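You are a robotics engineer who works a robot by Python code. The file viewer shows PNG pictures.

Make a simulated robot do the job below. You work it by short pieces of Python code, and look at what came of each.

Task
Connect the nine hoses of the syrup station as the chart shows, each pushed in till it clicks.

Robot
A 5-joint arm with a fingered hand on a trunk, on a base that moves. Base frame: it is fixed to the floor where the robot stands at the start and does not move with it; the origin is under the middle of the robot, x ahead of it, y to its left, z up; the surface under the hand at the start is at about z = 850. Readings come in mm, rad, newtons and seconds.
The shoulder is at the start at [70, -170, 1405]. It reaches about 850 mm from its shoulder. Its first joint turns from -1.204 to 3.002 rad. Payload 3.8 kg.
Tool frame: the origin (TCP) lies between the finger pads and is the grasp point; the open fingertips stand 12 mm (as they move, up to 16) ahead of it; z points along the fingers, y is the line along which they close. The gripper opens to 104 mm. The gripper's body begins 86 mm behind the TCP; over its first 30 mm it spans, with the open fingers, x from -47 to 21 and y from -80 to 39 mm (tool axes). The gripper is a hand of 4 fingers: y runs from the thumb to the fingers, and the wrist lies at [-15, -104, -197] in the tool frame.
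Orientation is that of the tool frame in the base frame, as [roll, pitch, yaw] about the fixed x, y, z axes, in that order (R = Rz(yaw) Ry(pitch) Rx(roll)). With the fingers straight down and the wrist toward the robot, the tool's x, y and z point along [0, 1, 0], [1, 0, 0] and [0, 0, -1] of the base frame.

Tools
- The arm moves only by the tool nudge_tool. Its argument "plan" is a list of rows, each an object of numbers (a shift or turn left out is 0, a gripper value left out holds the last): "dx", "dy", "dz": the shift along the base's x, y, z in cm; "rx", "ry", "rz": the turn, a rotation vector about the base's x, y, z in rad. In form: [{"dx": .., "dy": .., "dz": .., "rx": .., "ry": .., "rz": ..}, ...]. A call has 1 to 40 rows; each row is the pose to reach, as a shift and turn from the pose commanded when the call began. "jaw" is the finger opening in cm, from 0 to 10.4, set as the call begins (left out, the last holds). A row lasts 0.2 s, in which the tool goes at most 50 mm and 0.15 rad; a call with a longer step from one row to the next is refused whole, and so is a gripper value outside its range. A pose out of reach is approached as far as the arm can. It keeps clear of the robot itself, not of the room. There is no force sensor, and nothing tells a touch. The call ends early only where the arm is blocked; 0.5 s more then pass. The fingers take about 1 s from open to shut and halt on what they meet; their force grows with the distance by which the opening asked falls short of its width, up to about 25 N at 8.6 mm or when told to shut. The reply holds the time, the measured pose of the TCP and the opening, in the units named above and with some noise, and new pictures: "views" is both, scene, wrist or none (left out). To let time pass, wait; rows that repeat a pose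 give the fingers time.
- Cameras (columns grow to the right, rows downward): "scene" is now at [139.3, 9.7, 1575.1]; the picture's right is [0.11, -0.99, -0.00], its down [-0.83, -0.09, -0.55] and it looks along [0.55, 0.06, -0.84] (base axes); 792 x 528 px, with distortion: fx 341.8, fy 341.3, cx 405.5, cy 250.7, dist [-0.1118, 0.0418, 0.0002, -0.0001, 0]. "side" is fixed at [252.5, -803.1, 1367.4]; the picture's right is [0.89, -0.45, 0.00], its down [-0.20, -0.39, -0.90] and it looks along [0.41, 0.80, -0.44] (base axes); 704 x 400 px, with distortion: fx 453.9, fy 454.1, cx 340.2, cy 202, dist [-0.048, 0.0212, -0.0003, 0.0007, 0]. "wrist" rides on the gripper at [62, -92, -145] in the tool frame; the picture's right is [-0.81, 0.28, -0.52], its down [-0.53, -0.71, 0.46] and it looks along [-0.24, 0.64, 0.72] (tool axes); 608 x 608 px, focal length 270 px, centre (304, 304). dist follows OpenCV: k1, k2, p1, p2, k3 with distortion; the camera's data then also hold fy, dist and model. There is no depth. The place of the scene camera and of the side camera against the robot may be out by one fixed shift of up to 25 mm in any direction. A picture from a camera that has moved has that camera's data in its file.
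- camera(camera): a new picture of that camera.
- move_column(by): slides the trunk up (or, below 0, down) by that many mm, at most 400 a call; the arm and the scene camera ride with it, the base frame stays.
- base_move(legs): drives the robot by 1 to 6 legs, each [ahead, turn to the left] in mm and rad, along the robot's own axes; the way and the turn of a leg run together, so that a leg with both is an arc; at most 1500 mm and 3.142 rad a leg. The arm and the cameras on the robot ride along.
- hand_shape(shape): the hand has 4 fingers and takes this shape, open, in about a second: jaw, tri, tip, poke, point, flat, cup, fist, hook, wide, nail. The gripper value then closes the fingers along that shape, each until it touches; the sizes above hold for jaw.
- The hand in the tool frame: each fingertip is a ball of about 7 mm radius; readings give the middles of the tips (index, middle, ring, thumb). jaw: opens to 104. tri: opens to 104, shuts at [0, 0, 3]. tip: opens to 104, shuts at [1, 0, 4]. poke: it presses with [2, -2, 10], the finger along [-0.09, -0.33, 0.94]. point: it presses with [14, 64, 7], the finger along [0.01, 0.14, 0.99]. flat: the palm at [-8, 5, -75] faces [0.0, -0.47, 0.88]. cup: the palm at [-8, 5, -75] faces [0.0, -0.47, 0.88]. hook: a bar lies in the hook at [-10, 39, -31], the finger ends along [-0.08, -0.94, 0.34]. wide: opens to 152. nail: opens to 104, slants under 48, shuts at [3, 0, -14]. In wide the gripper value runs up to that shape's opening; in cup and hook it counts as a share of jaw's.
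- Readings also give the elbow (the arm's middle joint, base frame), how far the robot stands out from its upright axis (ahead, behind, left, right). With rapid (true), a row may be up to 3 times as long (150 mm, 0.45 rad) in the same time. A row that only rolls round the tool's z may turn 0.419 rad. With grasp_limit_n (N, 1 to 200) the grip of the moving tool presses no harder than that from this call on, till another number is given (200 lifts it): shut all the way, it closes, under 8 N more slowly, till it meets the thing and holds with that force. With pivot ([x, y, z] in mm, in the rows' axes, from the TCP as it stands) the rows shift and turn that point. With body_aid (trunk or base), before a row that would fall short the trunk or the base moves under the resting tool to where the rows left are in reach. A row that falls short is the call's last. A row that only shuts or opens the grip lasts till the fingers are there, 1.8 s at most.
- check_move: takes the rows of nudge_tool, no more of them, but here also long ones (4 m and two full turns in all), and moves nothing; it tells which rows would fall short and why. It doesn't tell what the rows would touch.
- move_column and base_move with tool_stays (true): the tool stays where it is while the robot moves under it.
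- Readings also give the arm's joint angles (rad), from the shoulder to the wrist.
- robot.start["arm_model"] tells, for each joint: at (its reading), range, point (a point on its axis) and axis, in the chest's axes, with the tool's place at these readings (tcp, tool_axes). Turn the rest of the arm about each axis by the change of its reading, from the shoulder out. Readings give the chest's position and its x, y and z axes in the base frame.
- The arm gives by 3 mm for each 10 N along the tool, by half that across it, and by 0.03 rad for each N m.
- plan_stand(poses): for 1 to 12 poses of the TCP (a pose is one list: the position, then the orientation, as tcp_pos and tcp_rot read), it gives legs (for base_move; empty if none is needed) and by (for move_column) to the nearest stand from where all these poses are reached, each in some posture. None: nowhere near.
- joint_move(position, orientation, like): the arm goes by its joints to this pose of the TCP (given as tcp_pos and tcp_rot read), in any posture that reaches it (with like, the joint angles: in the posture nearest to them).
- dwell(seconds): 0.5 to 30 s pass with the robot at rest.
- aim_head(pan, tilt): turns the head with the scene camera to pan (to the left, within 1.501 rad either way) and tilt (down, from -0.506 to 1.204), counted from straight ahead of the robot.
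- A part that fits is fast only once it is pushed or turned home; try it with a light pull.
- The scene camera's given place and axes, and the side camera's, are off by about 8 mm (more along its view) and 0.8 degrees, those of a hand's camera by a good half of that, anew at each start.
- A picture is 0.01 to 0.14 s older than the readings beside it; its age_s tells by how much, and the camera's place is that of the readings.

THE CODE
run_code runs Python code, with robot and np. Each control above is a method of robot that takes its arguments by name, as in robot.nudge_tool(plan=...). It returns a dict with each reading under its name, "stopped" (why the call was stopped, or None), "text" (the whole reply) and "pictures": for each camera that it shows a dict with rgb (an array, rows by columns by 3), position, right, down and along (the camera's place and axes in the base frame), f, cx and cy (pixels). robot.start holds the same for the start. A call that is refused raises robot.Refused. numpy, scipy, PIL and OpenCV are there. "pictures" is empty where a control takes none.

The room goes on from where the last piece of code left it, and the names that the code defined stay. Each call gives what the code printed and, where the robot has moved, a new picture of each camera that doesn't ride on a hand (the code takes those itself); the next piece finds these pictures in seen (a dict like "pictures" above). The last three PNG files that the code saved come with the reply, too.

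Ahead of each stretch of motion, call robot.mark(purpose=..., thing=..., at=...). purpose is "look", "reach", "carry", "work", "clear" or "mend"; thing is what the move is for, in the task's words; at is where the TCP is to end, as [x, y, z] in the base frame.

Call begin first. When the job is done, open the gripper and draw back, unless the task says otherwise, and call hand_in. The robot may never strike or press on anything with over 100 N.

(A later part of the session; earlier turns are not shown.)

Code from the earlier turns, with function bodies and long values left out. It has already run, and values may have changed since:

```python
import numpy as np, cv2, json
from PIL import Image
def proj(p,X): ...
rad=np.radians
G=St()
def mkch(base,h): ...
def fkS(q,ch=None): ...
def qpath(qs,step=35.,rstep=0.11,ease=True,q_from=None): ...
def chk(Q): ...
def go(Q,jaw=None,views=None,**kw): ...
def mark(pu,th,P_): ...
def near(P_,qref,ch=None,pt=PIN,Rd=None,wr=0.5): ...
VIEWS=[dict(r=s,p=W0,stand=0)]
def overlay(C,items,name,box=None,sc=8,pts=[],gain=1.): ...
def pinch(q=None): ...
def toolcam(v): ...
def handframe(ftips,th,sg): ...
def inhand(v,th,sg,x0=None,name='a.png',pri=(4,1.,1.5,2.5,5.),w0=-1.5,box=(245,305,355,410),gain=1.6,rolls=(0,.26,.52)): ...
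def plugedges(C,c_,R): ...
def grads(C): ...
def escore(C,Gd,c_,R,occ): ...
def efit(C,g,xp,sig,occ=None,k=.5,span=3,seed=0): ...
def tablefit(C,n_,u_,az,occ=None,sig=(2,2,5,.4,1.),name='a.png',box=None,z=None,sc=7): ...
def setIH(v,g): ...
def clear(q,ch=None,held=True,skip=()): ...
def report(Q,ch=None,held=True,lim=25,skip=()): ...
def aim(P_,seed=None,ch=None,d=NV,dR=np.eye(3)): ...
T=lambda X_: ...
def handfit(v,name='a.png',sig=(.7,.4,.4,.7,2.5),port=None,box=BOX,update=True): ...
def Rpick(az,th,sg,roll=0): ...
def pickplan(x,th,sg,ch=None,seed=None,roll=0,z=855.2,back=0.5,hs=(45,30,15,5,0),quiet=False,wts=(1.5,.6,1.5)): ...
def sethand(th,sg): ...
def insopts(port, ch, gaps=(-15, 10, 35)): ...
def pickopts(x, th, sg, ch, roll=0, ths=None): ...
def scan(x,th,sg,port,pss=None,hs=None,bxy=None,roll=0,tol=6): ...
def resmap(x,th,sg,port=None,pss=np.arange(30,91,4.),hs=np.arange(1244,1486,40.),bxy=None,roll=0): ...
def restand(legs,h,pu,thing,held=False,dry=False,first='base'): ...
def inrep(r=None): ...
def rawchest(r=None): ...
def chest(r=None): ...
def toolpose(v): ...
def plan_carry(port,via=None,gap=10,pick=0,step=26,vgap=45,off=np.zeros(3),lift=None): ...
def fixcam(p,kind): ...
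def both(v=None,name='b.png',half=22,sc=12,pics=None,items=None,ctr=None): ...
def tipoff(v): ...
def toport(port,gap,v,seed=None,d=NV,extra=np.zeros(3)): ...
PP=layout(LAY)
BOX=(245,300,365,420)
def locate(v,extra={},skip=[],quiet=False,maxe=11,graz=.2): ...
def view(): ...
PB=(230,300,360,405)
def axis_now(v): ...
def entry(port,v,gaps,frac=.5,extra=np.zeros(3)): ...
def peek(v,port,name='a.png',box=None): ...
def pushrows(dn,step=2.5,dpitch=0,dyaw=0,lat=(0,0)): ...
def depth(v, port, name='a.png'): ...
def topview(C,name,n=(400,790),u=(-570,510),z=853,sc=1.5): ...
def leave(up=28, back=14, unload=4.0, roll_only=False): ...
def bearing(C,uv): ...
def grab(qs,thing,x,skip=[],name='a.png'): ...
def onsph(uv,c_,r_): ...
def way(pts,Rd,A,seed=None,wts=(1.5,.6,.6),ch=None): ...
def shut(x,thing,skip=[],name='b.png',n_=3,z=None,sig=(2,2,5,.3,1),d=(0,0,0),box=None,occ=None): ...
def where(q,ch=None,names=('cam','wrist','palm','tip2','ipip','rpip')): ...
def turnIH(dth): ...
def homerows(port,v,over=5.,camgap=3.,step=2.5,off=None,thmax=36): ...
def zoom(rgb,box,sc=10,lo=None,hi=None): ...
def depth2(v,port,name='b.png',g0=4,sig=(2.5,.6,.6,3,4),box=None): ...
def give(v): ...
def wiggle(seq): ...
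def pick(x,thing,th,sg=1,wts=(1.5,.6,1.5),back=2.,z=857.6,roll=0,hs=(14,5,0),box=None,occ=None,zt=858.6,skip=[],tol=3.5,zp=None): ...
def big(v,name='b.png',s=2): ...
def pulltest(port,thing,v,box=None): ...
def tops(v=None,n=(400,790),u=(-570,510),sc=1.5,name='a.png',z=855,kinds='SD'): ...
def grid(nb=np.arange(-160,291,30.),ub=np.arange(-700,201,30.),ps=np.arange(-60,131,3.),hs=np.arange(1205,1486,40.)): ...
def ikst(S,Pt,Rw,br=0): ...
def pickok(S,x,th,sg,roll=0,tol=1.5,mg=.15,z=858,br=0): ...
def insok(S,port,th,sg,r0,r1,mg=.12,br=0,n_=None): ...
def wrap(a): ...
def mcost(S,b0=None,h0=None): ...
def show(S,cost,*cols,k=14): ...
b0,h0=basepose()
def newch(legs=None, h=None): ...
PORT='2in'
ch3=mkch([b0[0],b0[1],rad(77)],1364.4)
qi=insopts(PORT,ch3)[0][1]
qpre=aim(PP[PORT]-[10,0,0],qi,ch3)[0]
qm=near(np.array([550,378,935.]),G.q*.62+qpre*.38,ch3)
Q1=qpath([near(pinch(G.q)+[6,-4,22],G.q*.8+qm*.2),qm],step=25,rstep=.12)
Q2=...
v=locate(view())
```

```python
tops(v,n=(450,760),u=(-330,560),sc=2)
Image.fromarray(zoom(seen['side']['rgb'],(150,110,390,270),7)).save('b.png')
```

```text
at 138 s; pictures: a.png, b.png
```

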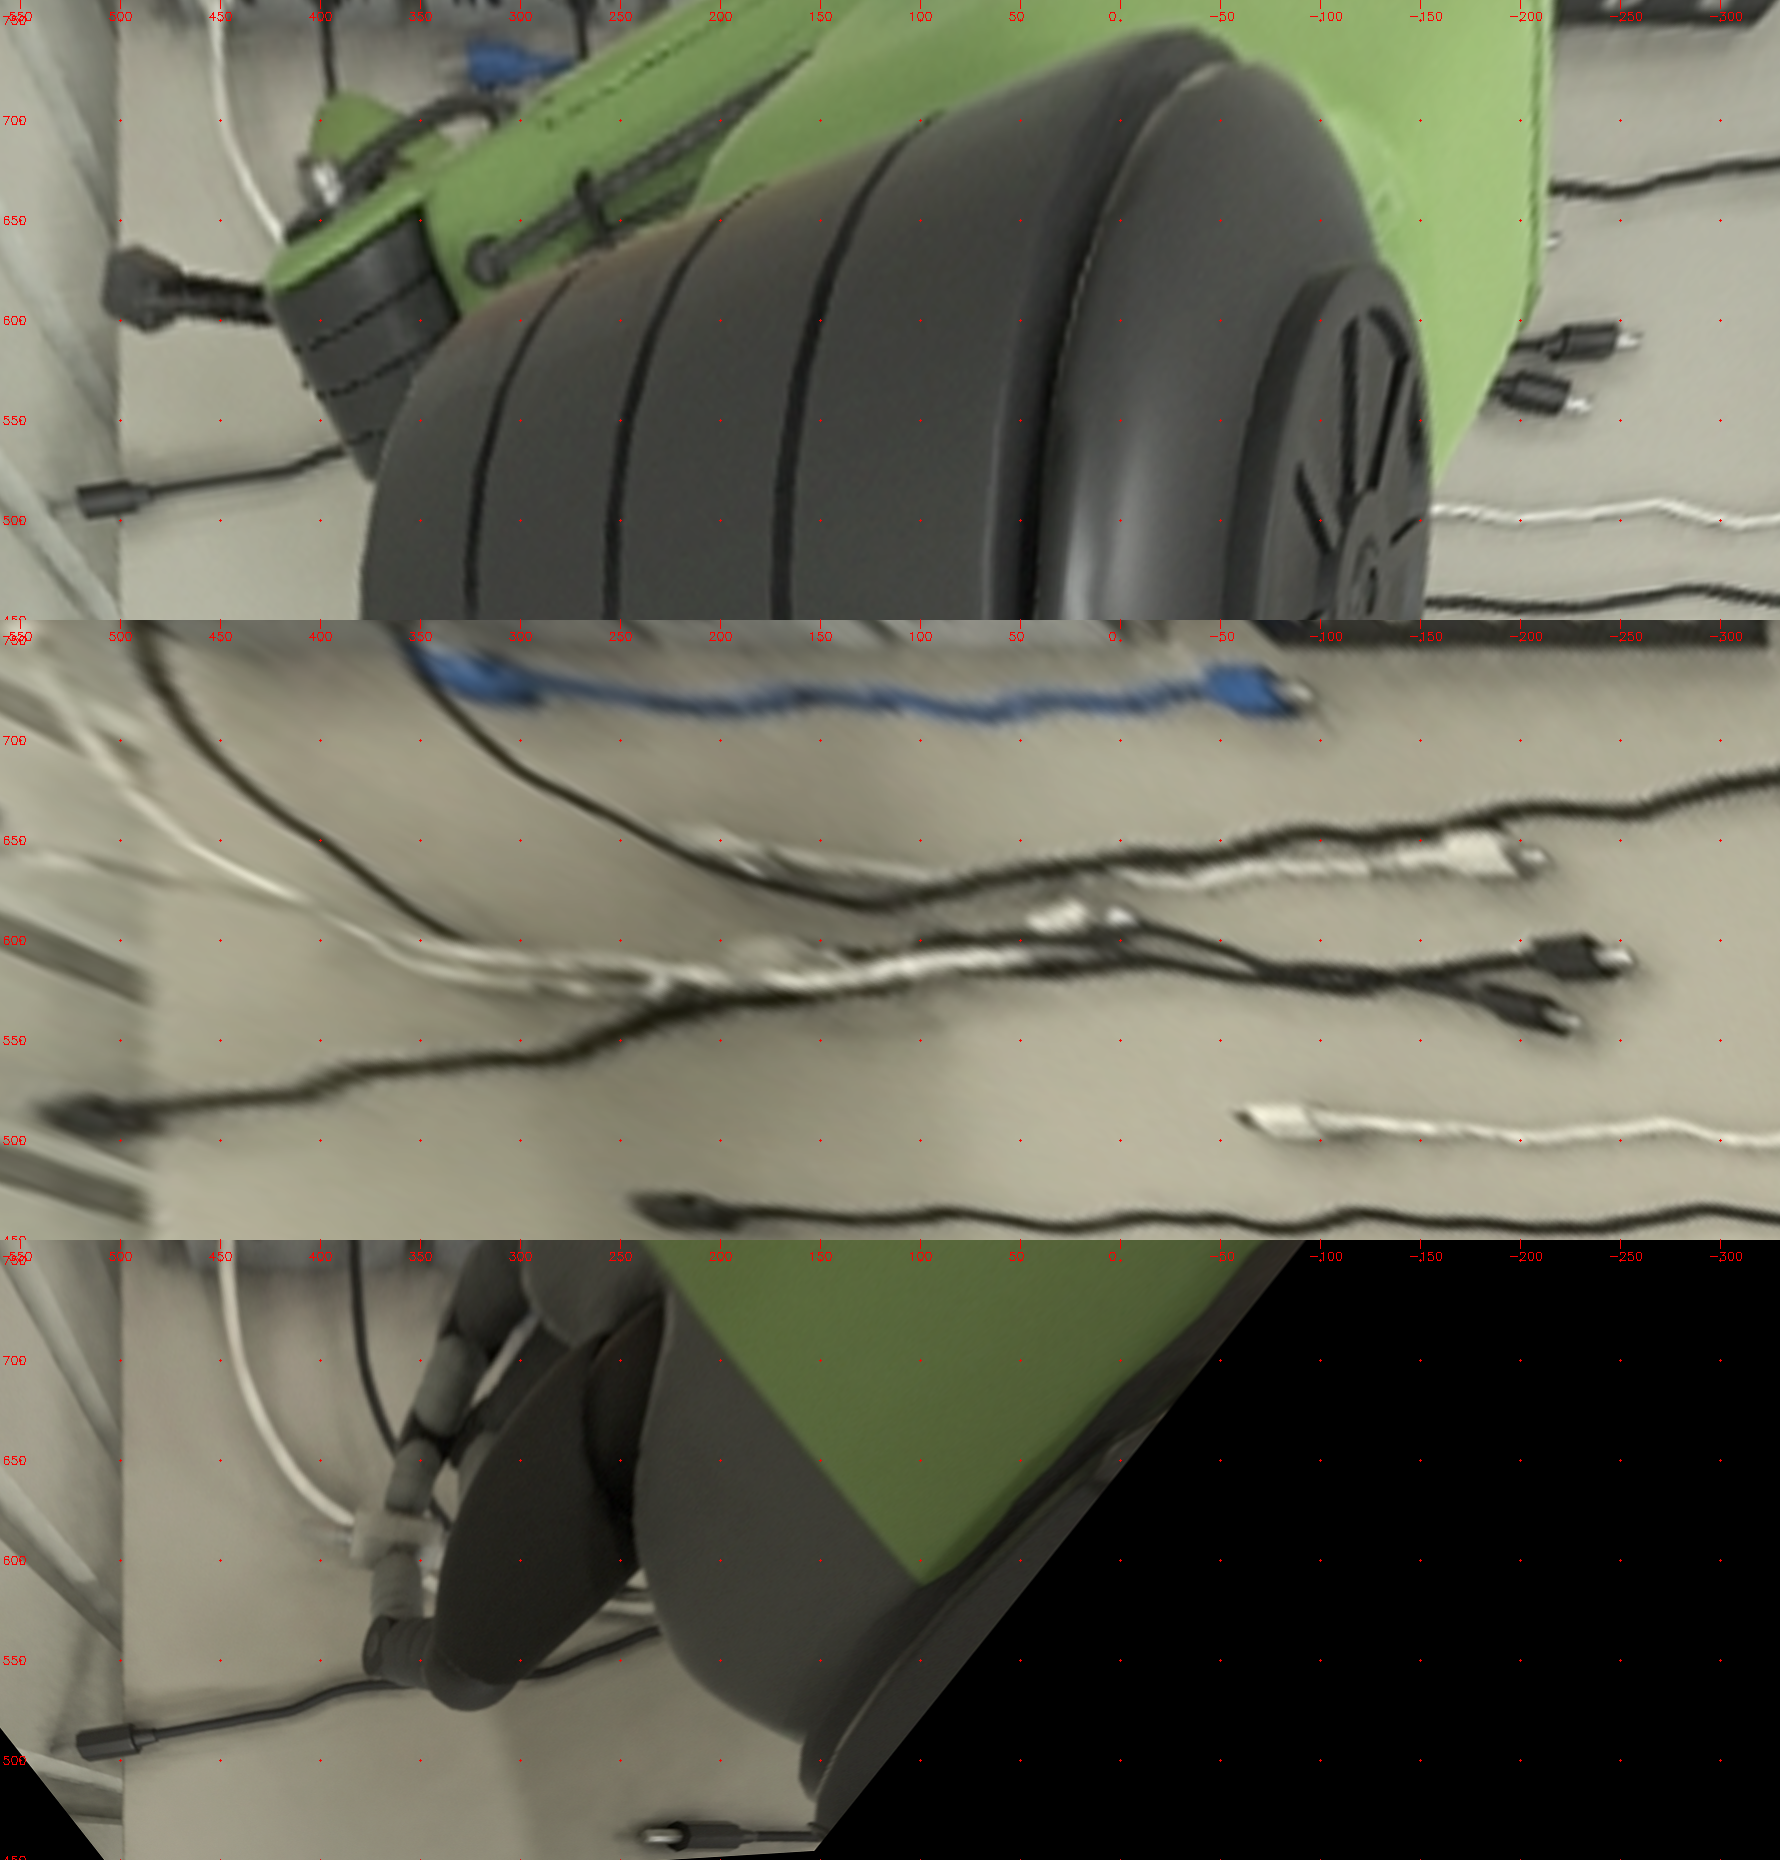

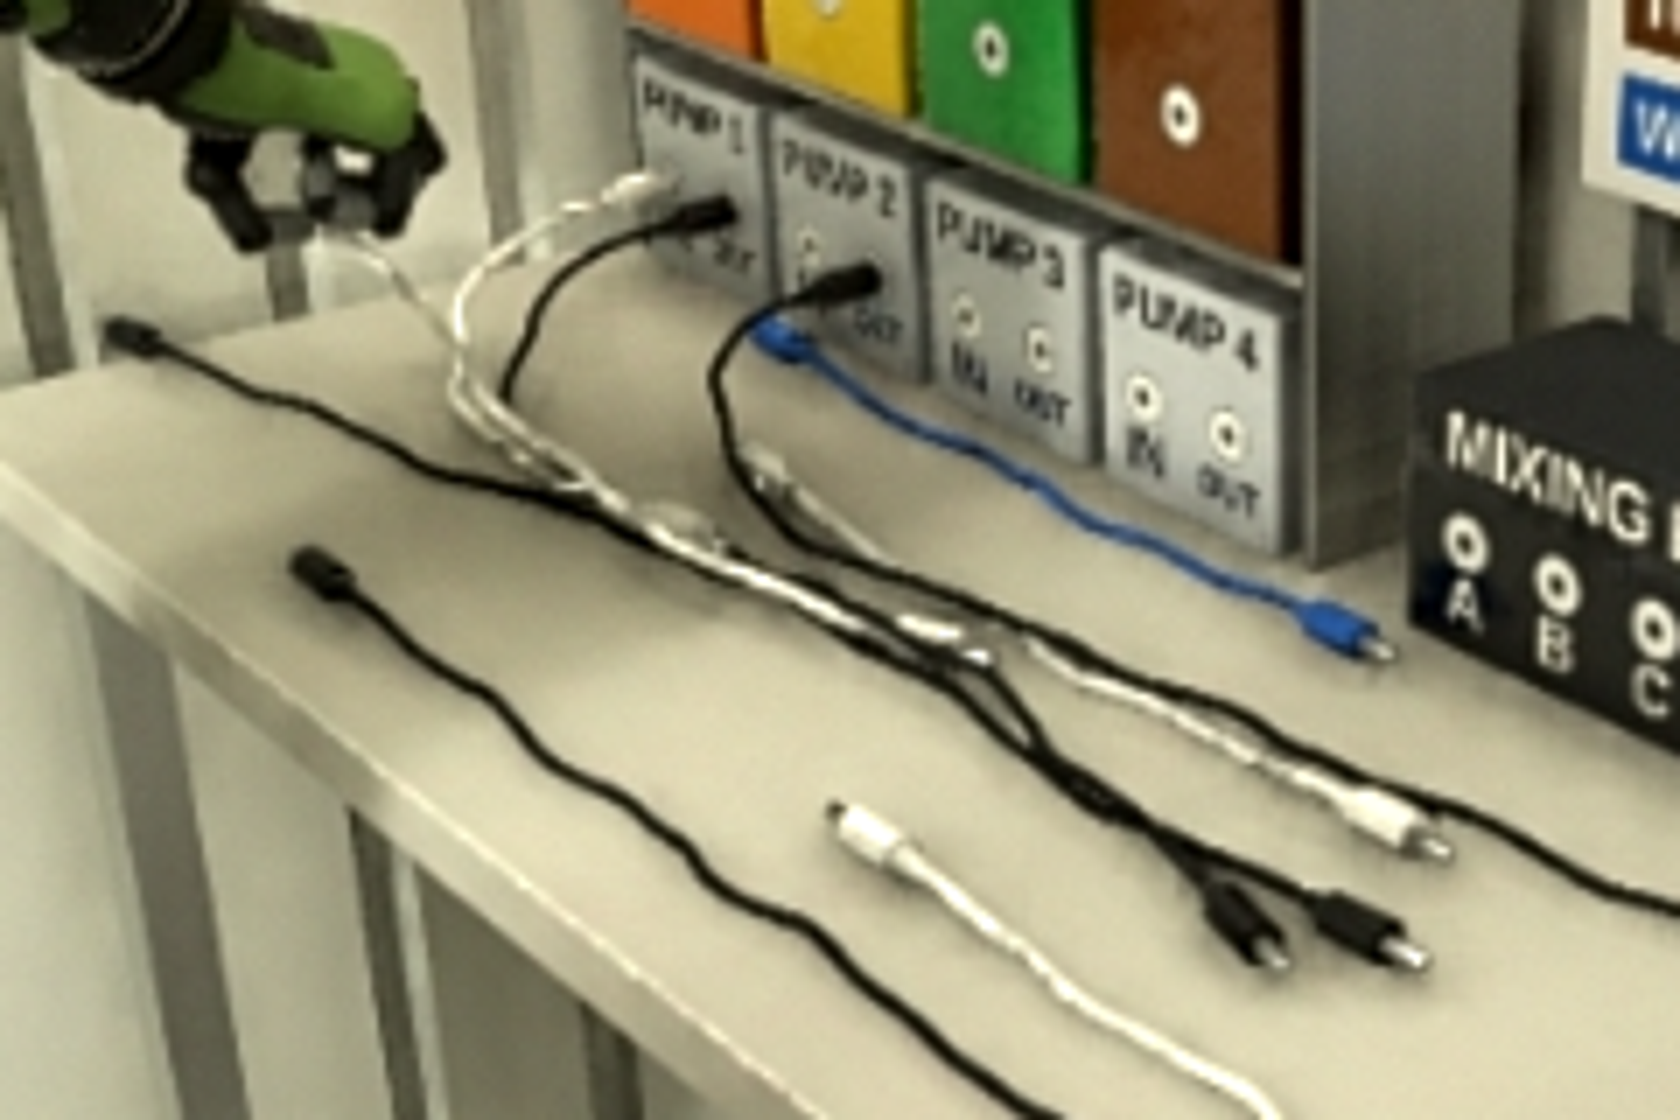

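```python
qi=insopts(PORT,chest())[0][1];qpre=aim(PP[PORT]-[10,0,0]-[-1.5,.4,.3],qi)[0];qm=G.q.copy()
Q2=qpath([near(np.array([640,342,922.]),qm*.45+qpre*.55),near(PP[PORT]-[30,0,-5],qm*.08+qpre*.92,pt=G.tip),qpre],step=26,rstep=.12);report(Q2);print(len(Q2),chk(Q2))
mark('carry','white hose plug to PUMP 2 IN',fkS(Q2[-1])[0])
r=go(Q2,views='wrist');v=locate(view(),skip=[PORT]);big(v)
handfit(v,sig=(1,.6,.6,3.5,2),port=PORT,box=PB);inrep()
```

```text
clear rack/ntip:8@14 2out/mpip:13@14 2out/idip:14@13 2out/imid:14@14 1out/tip2:19@14 1out/tmid:21@14 2out/ipip:23@14 2out/rpip:23@14 | margin 0.2
15 every row is in reach
t 142.1 stop None pinch [708.2 321.4 896.5] err [-2.2  1.7  2.3] [-0.27  0.09  0.37] gap 11.6 dq [-0.011 -0.     0.025 -0.015 -0.001] base [ 12.1 177. ] 76.84 1364.4
rej van 13.2 [ 293.59 1016.14    1.17]
rings [] maxres 0.0 d [0. 0. 0. 0. 0. 0.] pinch [707.5 320.9 896.2] off [-2.9  1.2  2. ]
in hand change [ 0.8  0.4 -0.4  0.6  2.1  0.7] 174 tip moved [0.7 0.7 0.7]
tip-port [-10.7   1.7   2.3] axis deg [1. 2.]
plug centre vs tips (fwd,left,up) [2.9 0.7 0.6] yaw -4.0 theta 23.0 tip dist 25.5
at 143 s; pictures: scene, side, b.png, a.png
```

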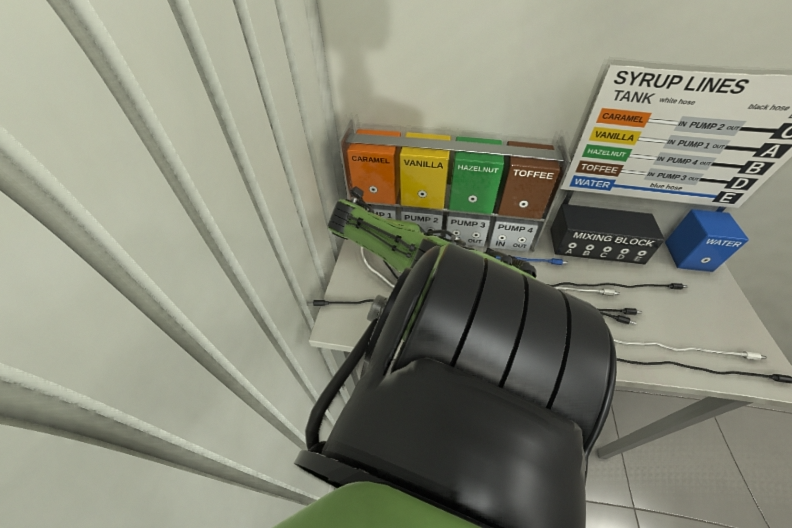

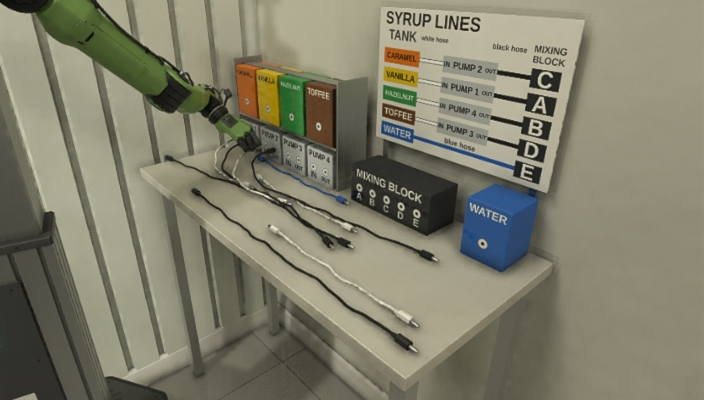

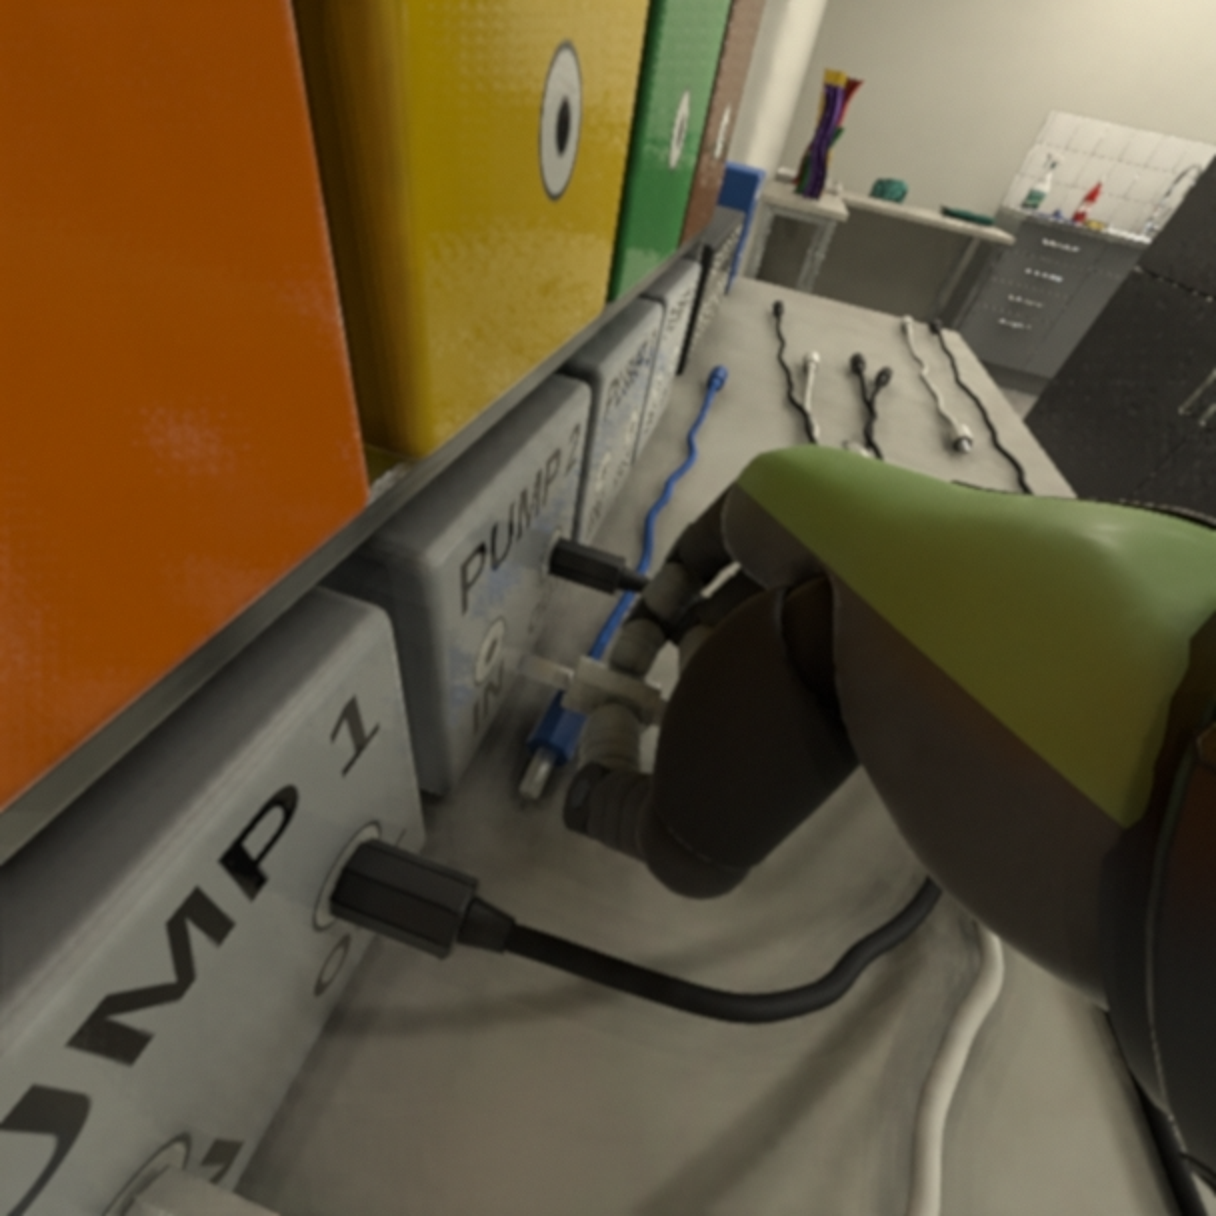

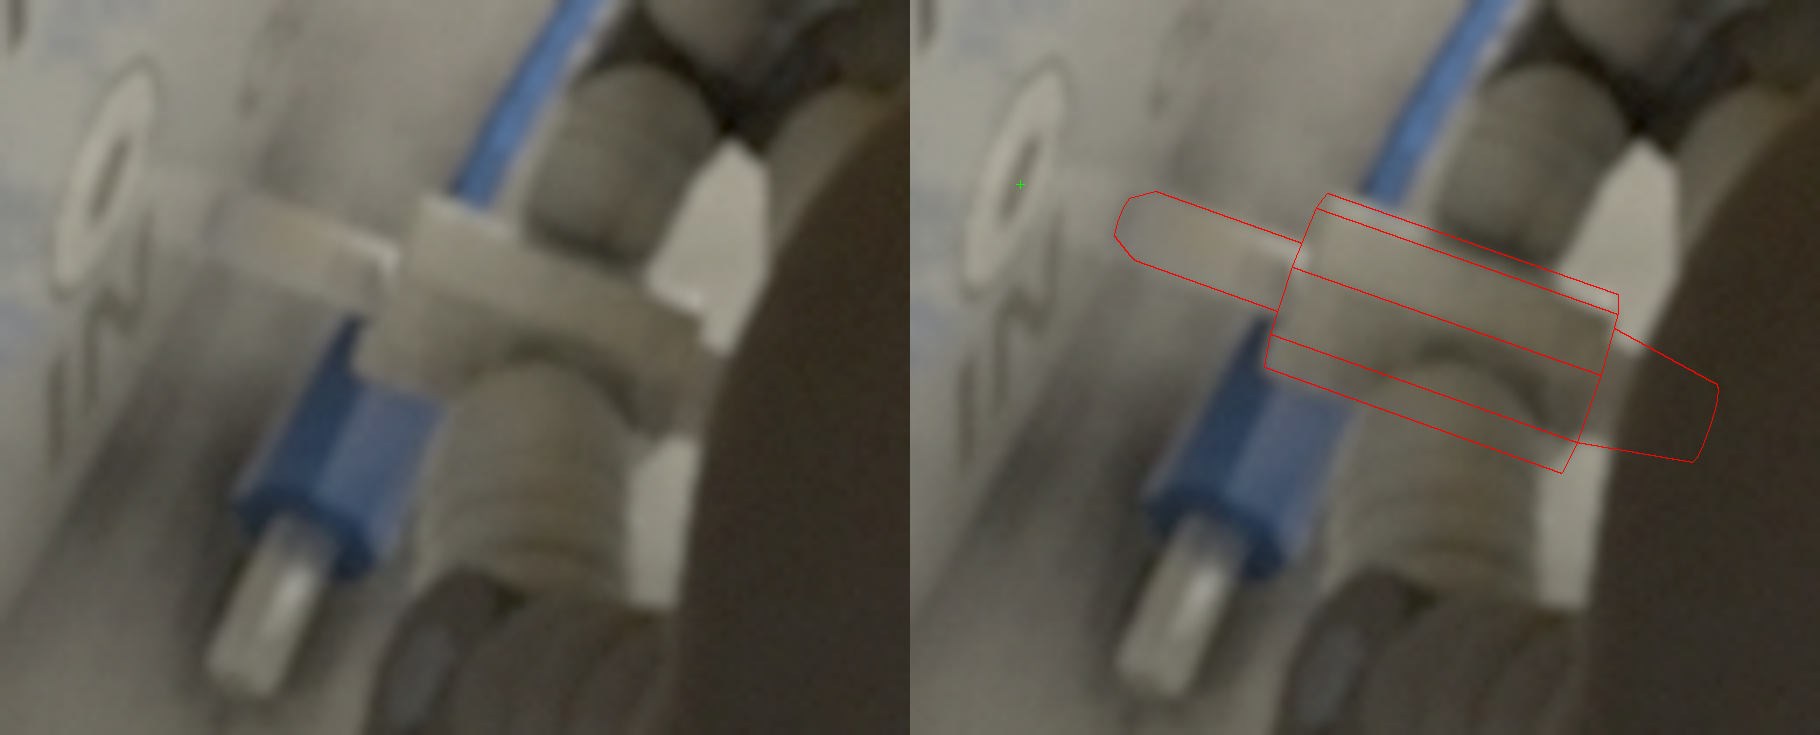

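```python
Q=entry(PORT,v,[9,6,3.5,1.5,-.5,-2.5],frac=0,extra=np.array([0,.2,.3]));report(Q,lim=12)
mark('work','white hose plug into PUMP 2 IN',fkS(Q[-1])[0])
r=go(Q,views='wrist');v=locate(view(),skip=[PORT]);peek(v,PORT);inrep();print(give(v)[0].mean(0))
```

```text
clear rack/ntip:-6@5 2out/imid:8@5 2out/idip:9@5 2out/mpip:9@5 | margin 0.28
t 144.9 stop None pinch [719.6 319.3 894.5] err [-3.9  1.   2.4] [-0.13 -0.25  0.25] gap 12.1 dq [-0.013  0.001  0.03  -0.015  0.005] base [ 12.1 177. ] 76.84 1364.4
rej van 13.9 [ 292.22 1016.2     1.18]
rings [] maxres 0.0 d [0. 0. 0. 0. 0. 0.] pinch [719.3 319.2 894.3] off [-4.3  0.9  2.1]
tip-port (if unmoved in hand) [ 1.1 -0.1  0.5] axis [0.9 2.3]
plug centre vs tips (fwd,left,up) [3.5 1.1 0.2] yaw -6.5 theta 23.0 tip dist 24.5
[-3.59  1.17  2.21]
at 145 s; pictures: scene, side, a.png
```

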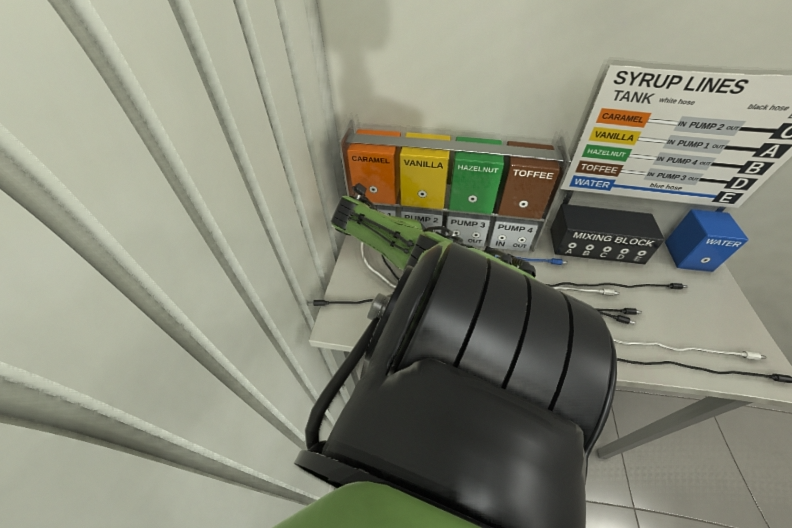

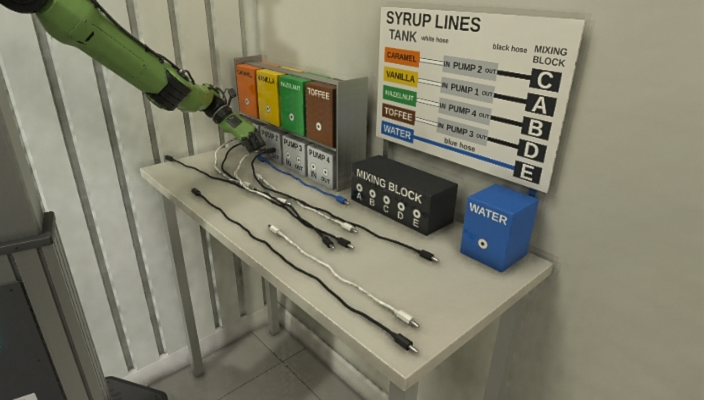

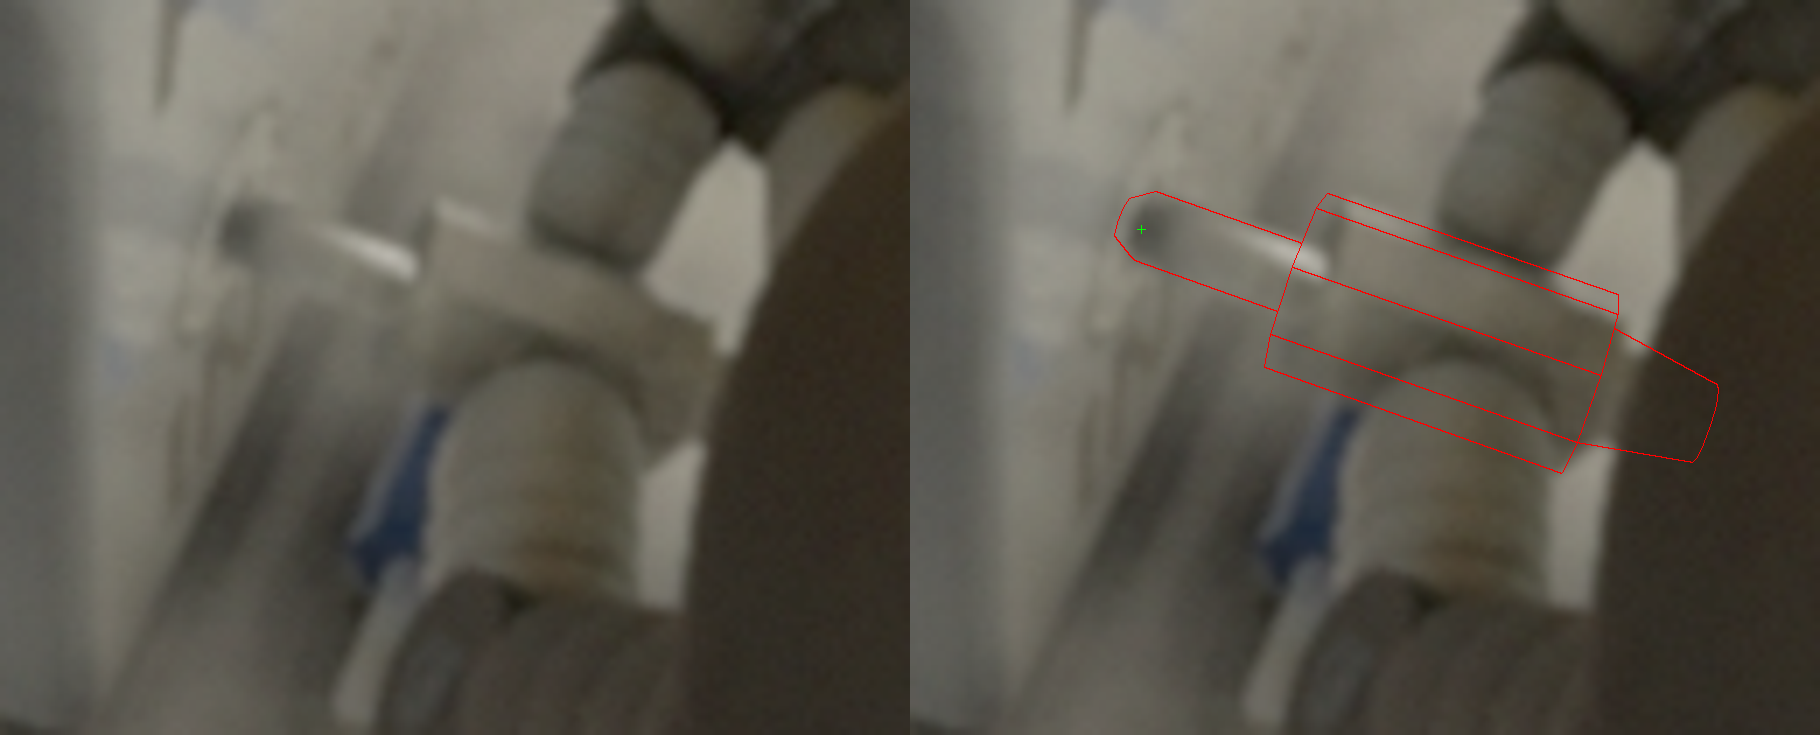

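```python
handfit(v,sig=(1.5,.7,.7,3,4),port=PORT,box=PB,update=False)
bx=(248,305,350,385)
Image.fromarray(np.hstack([zoom(VIEWS[-2]['C']['rgb'],bx,9,40,170),zoom(v['C']['rgb'],bx,9,40,170)])).save('b.png')
sd=np.mean([robot.camera(camera='side')['pictures']['side']['rgb'] for i in range(3)]+[seen['side']['rgb']],0)
C=fixcam(dict(seen['side'],rgb=sd.astype(np.uint8)),'D');Tp,TR=v['T'];u_,v_=proj(C,PP[PORT])[0].round().astype(int)
overlay(C,[(Tp+TR@G.c,TR@G.Rp)],'c.png',box=(u_-20,v_-14,u_+12,v_+16),sc=26,gain=1.3,pts=list(PP.values()));print(v['C']['position'])
```

```text
in hand change [-0.9  0.7 -0.9 -2.1  1.   0.1] 151 tip moved [-0.9 -0.4 -0.3]
tip-port [ 0.3 -0.5  0.2] axis deg [-1.2  3.3]
[ 715.38  414.83 1022.29]
at 149 s; pictures: a.png, b.png, c.png
```

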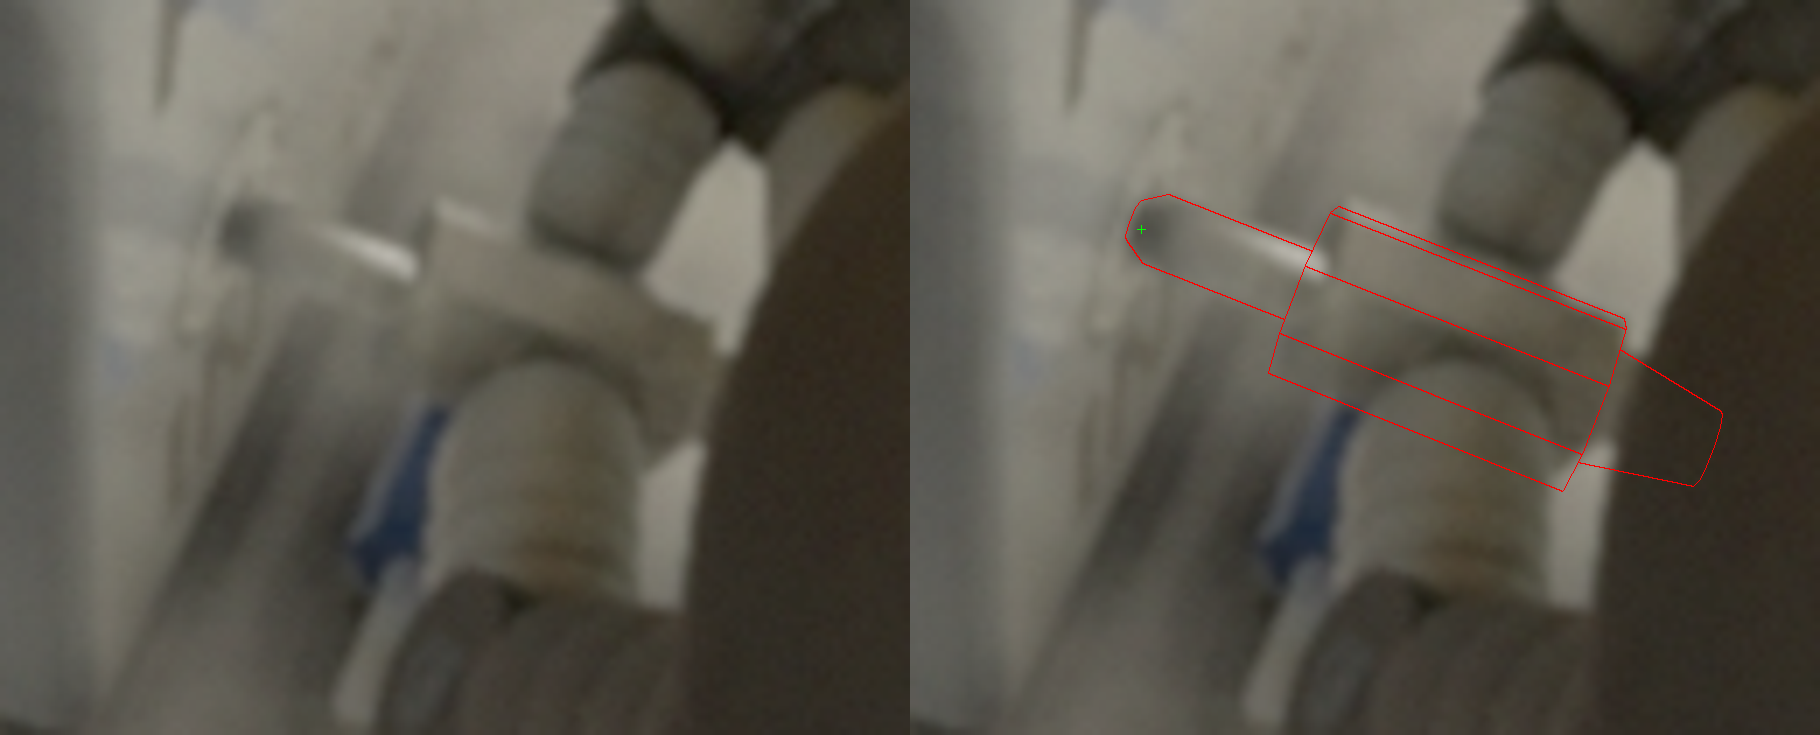

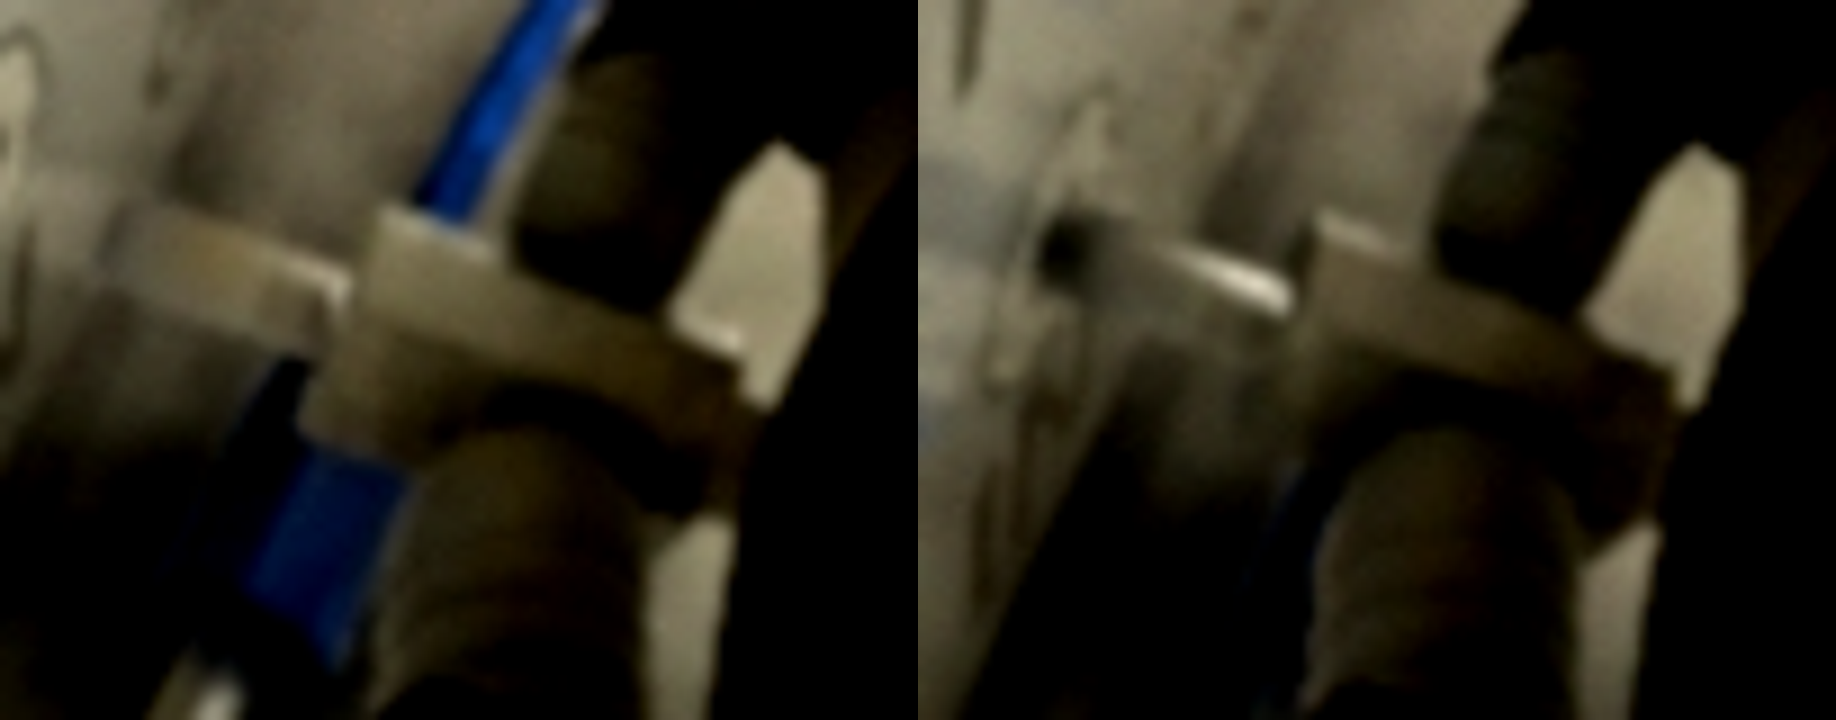

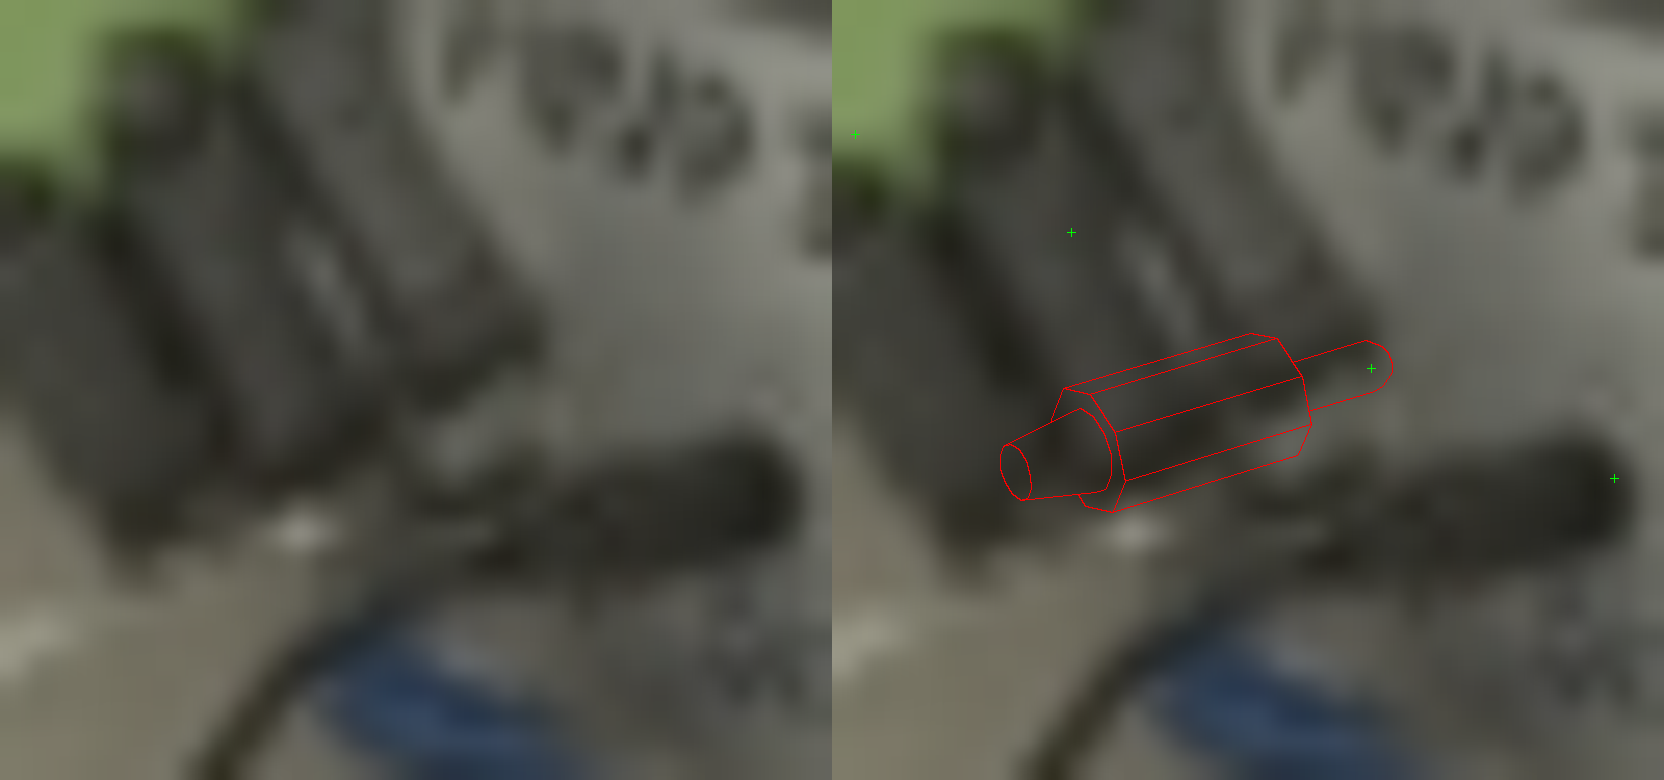

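```python
Q=wiggle([(-2.5,.3,.4),(-3,1,1.4),(-1.5,1.2,1.7),(.5,1.2,1.7),(2,1.2,1.7)])
mark('work','white hose plug into PUMP 2 IN',fkS(Q[-1])[0])
r=go(Q,views='wrist');v=locate(view(),skip=[PORT],quiet=True);peek(v,PORT);inrep();print(give(v)[0].mean(0))
```

```text
t 151.0 stop None pinch [720.9 320.5 895.3] err [-4.7  0.9  1.4] [-0.48  0.19  0.34] gap 11.8 dq [-0.012  0.     0.025 -0.018 -0.003] base [ 12.1 177. ] 76.84 1364.4
tip-port (if unmoved in hand) [2.5 1.  1.4] axis [1.  1.9]
plug centre vs tips (fwd,left,up) [ 2.5  1.2 -0.2] yaw -2.4 theta 23.0 tip dist 24.7
[-4.22  0.47  1.57]
at 151 s; pictures: scene, side, a.png
```

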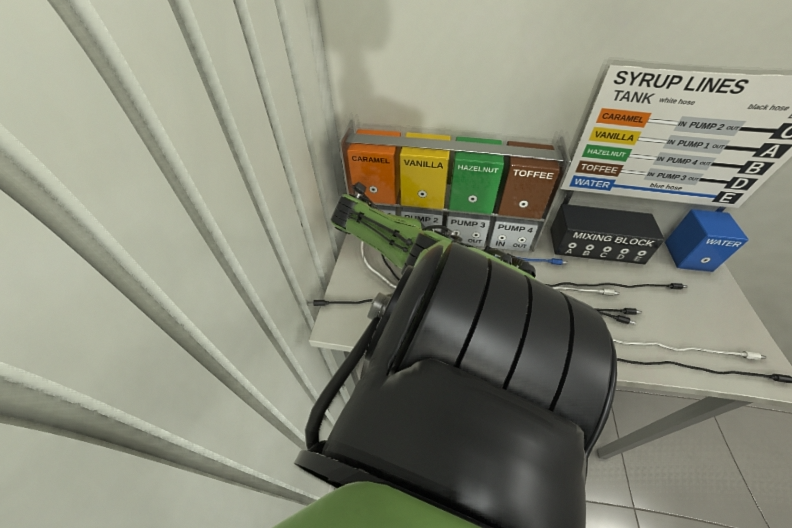

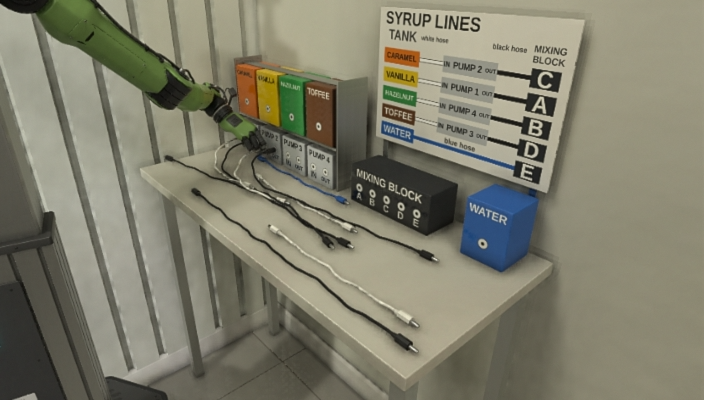

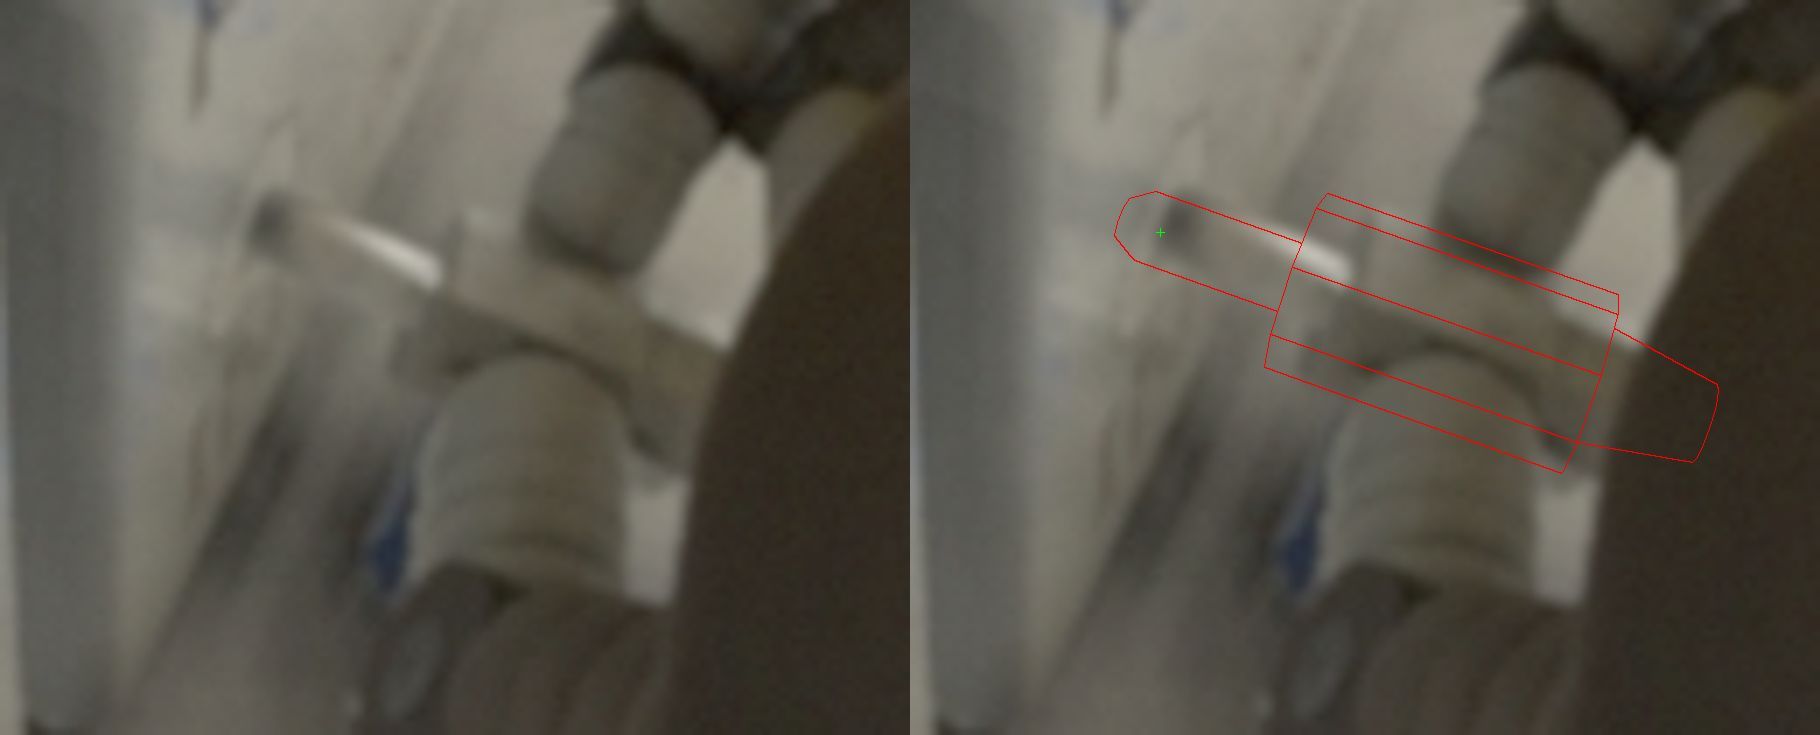

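```python
def ringzoom(v,port,half=26,sc=17,draw=True):
    C=v['C'];c=proj(C,PP[port])[0];u_,v_=c.round().astype(int);bx=(u_-half+8,v_-half,u_+half-8,v_+half);im=zoom(C['rgb'],bx,sc);raw=im.copy();an=np.linspace(0,6.283,60)
    for r_ in (3.75,10.4):
        uv=proj(C,PP[port]+r_*np.stack([0*an,np.cos(an),np.sin(an)],1));cv2.polylines(im,[np.round((uv-bx[:2]+.5)*sc-.5).astype(np.int32)],True,(255,0,0),1)
    return np.vstack([raw,im])
Image.fromarray(np.hstack([ringzoom(v_,PORT,sc=14) for v_ in VIEWS[-3:]]+[ringzoom(VIEWS[44],'1out',sc=14)])).save('a.png');print(G.r['fingertips'])
```

```text
[[2.8, 13.0, -12.9], [-8.6, -2.2, -58.3], [-25.5, -4.1, -65.4], [3.3, -11.5, -16.1]]
at 151 s; pictures: none, as the robot has not moved
```

View a.png

```text
The path a.png is not an absolute path, it should start with `/`. Maybe you meant /a.png?
```

```python
import os;print(os.getcwd())
Image.fromarray(np.hstack([ringzoom(v_,PORT,sc=13) for v_ in VIEWS[-3:]]+[ringzoom(VIEWS[44],'1out',sc=13)])).save('d.png')
```

```text
/workdir/runs/start0
at 151 s; pictures: d.png
```

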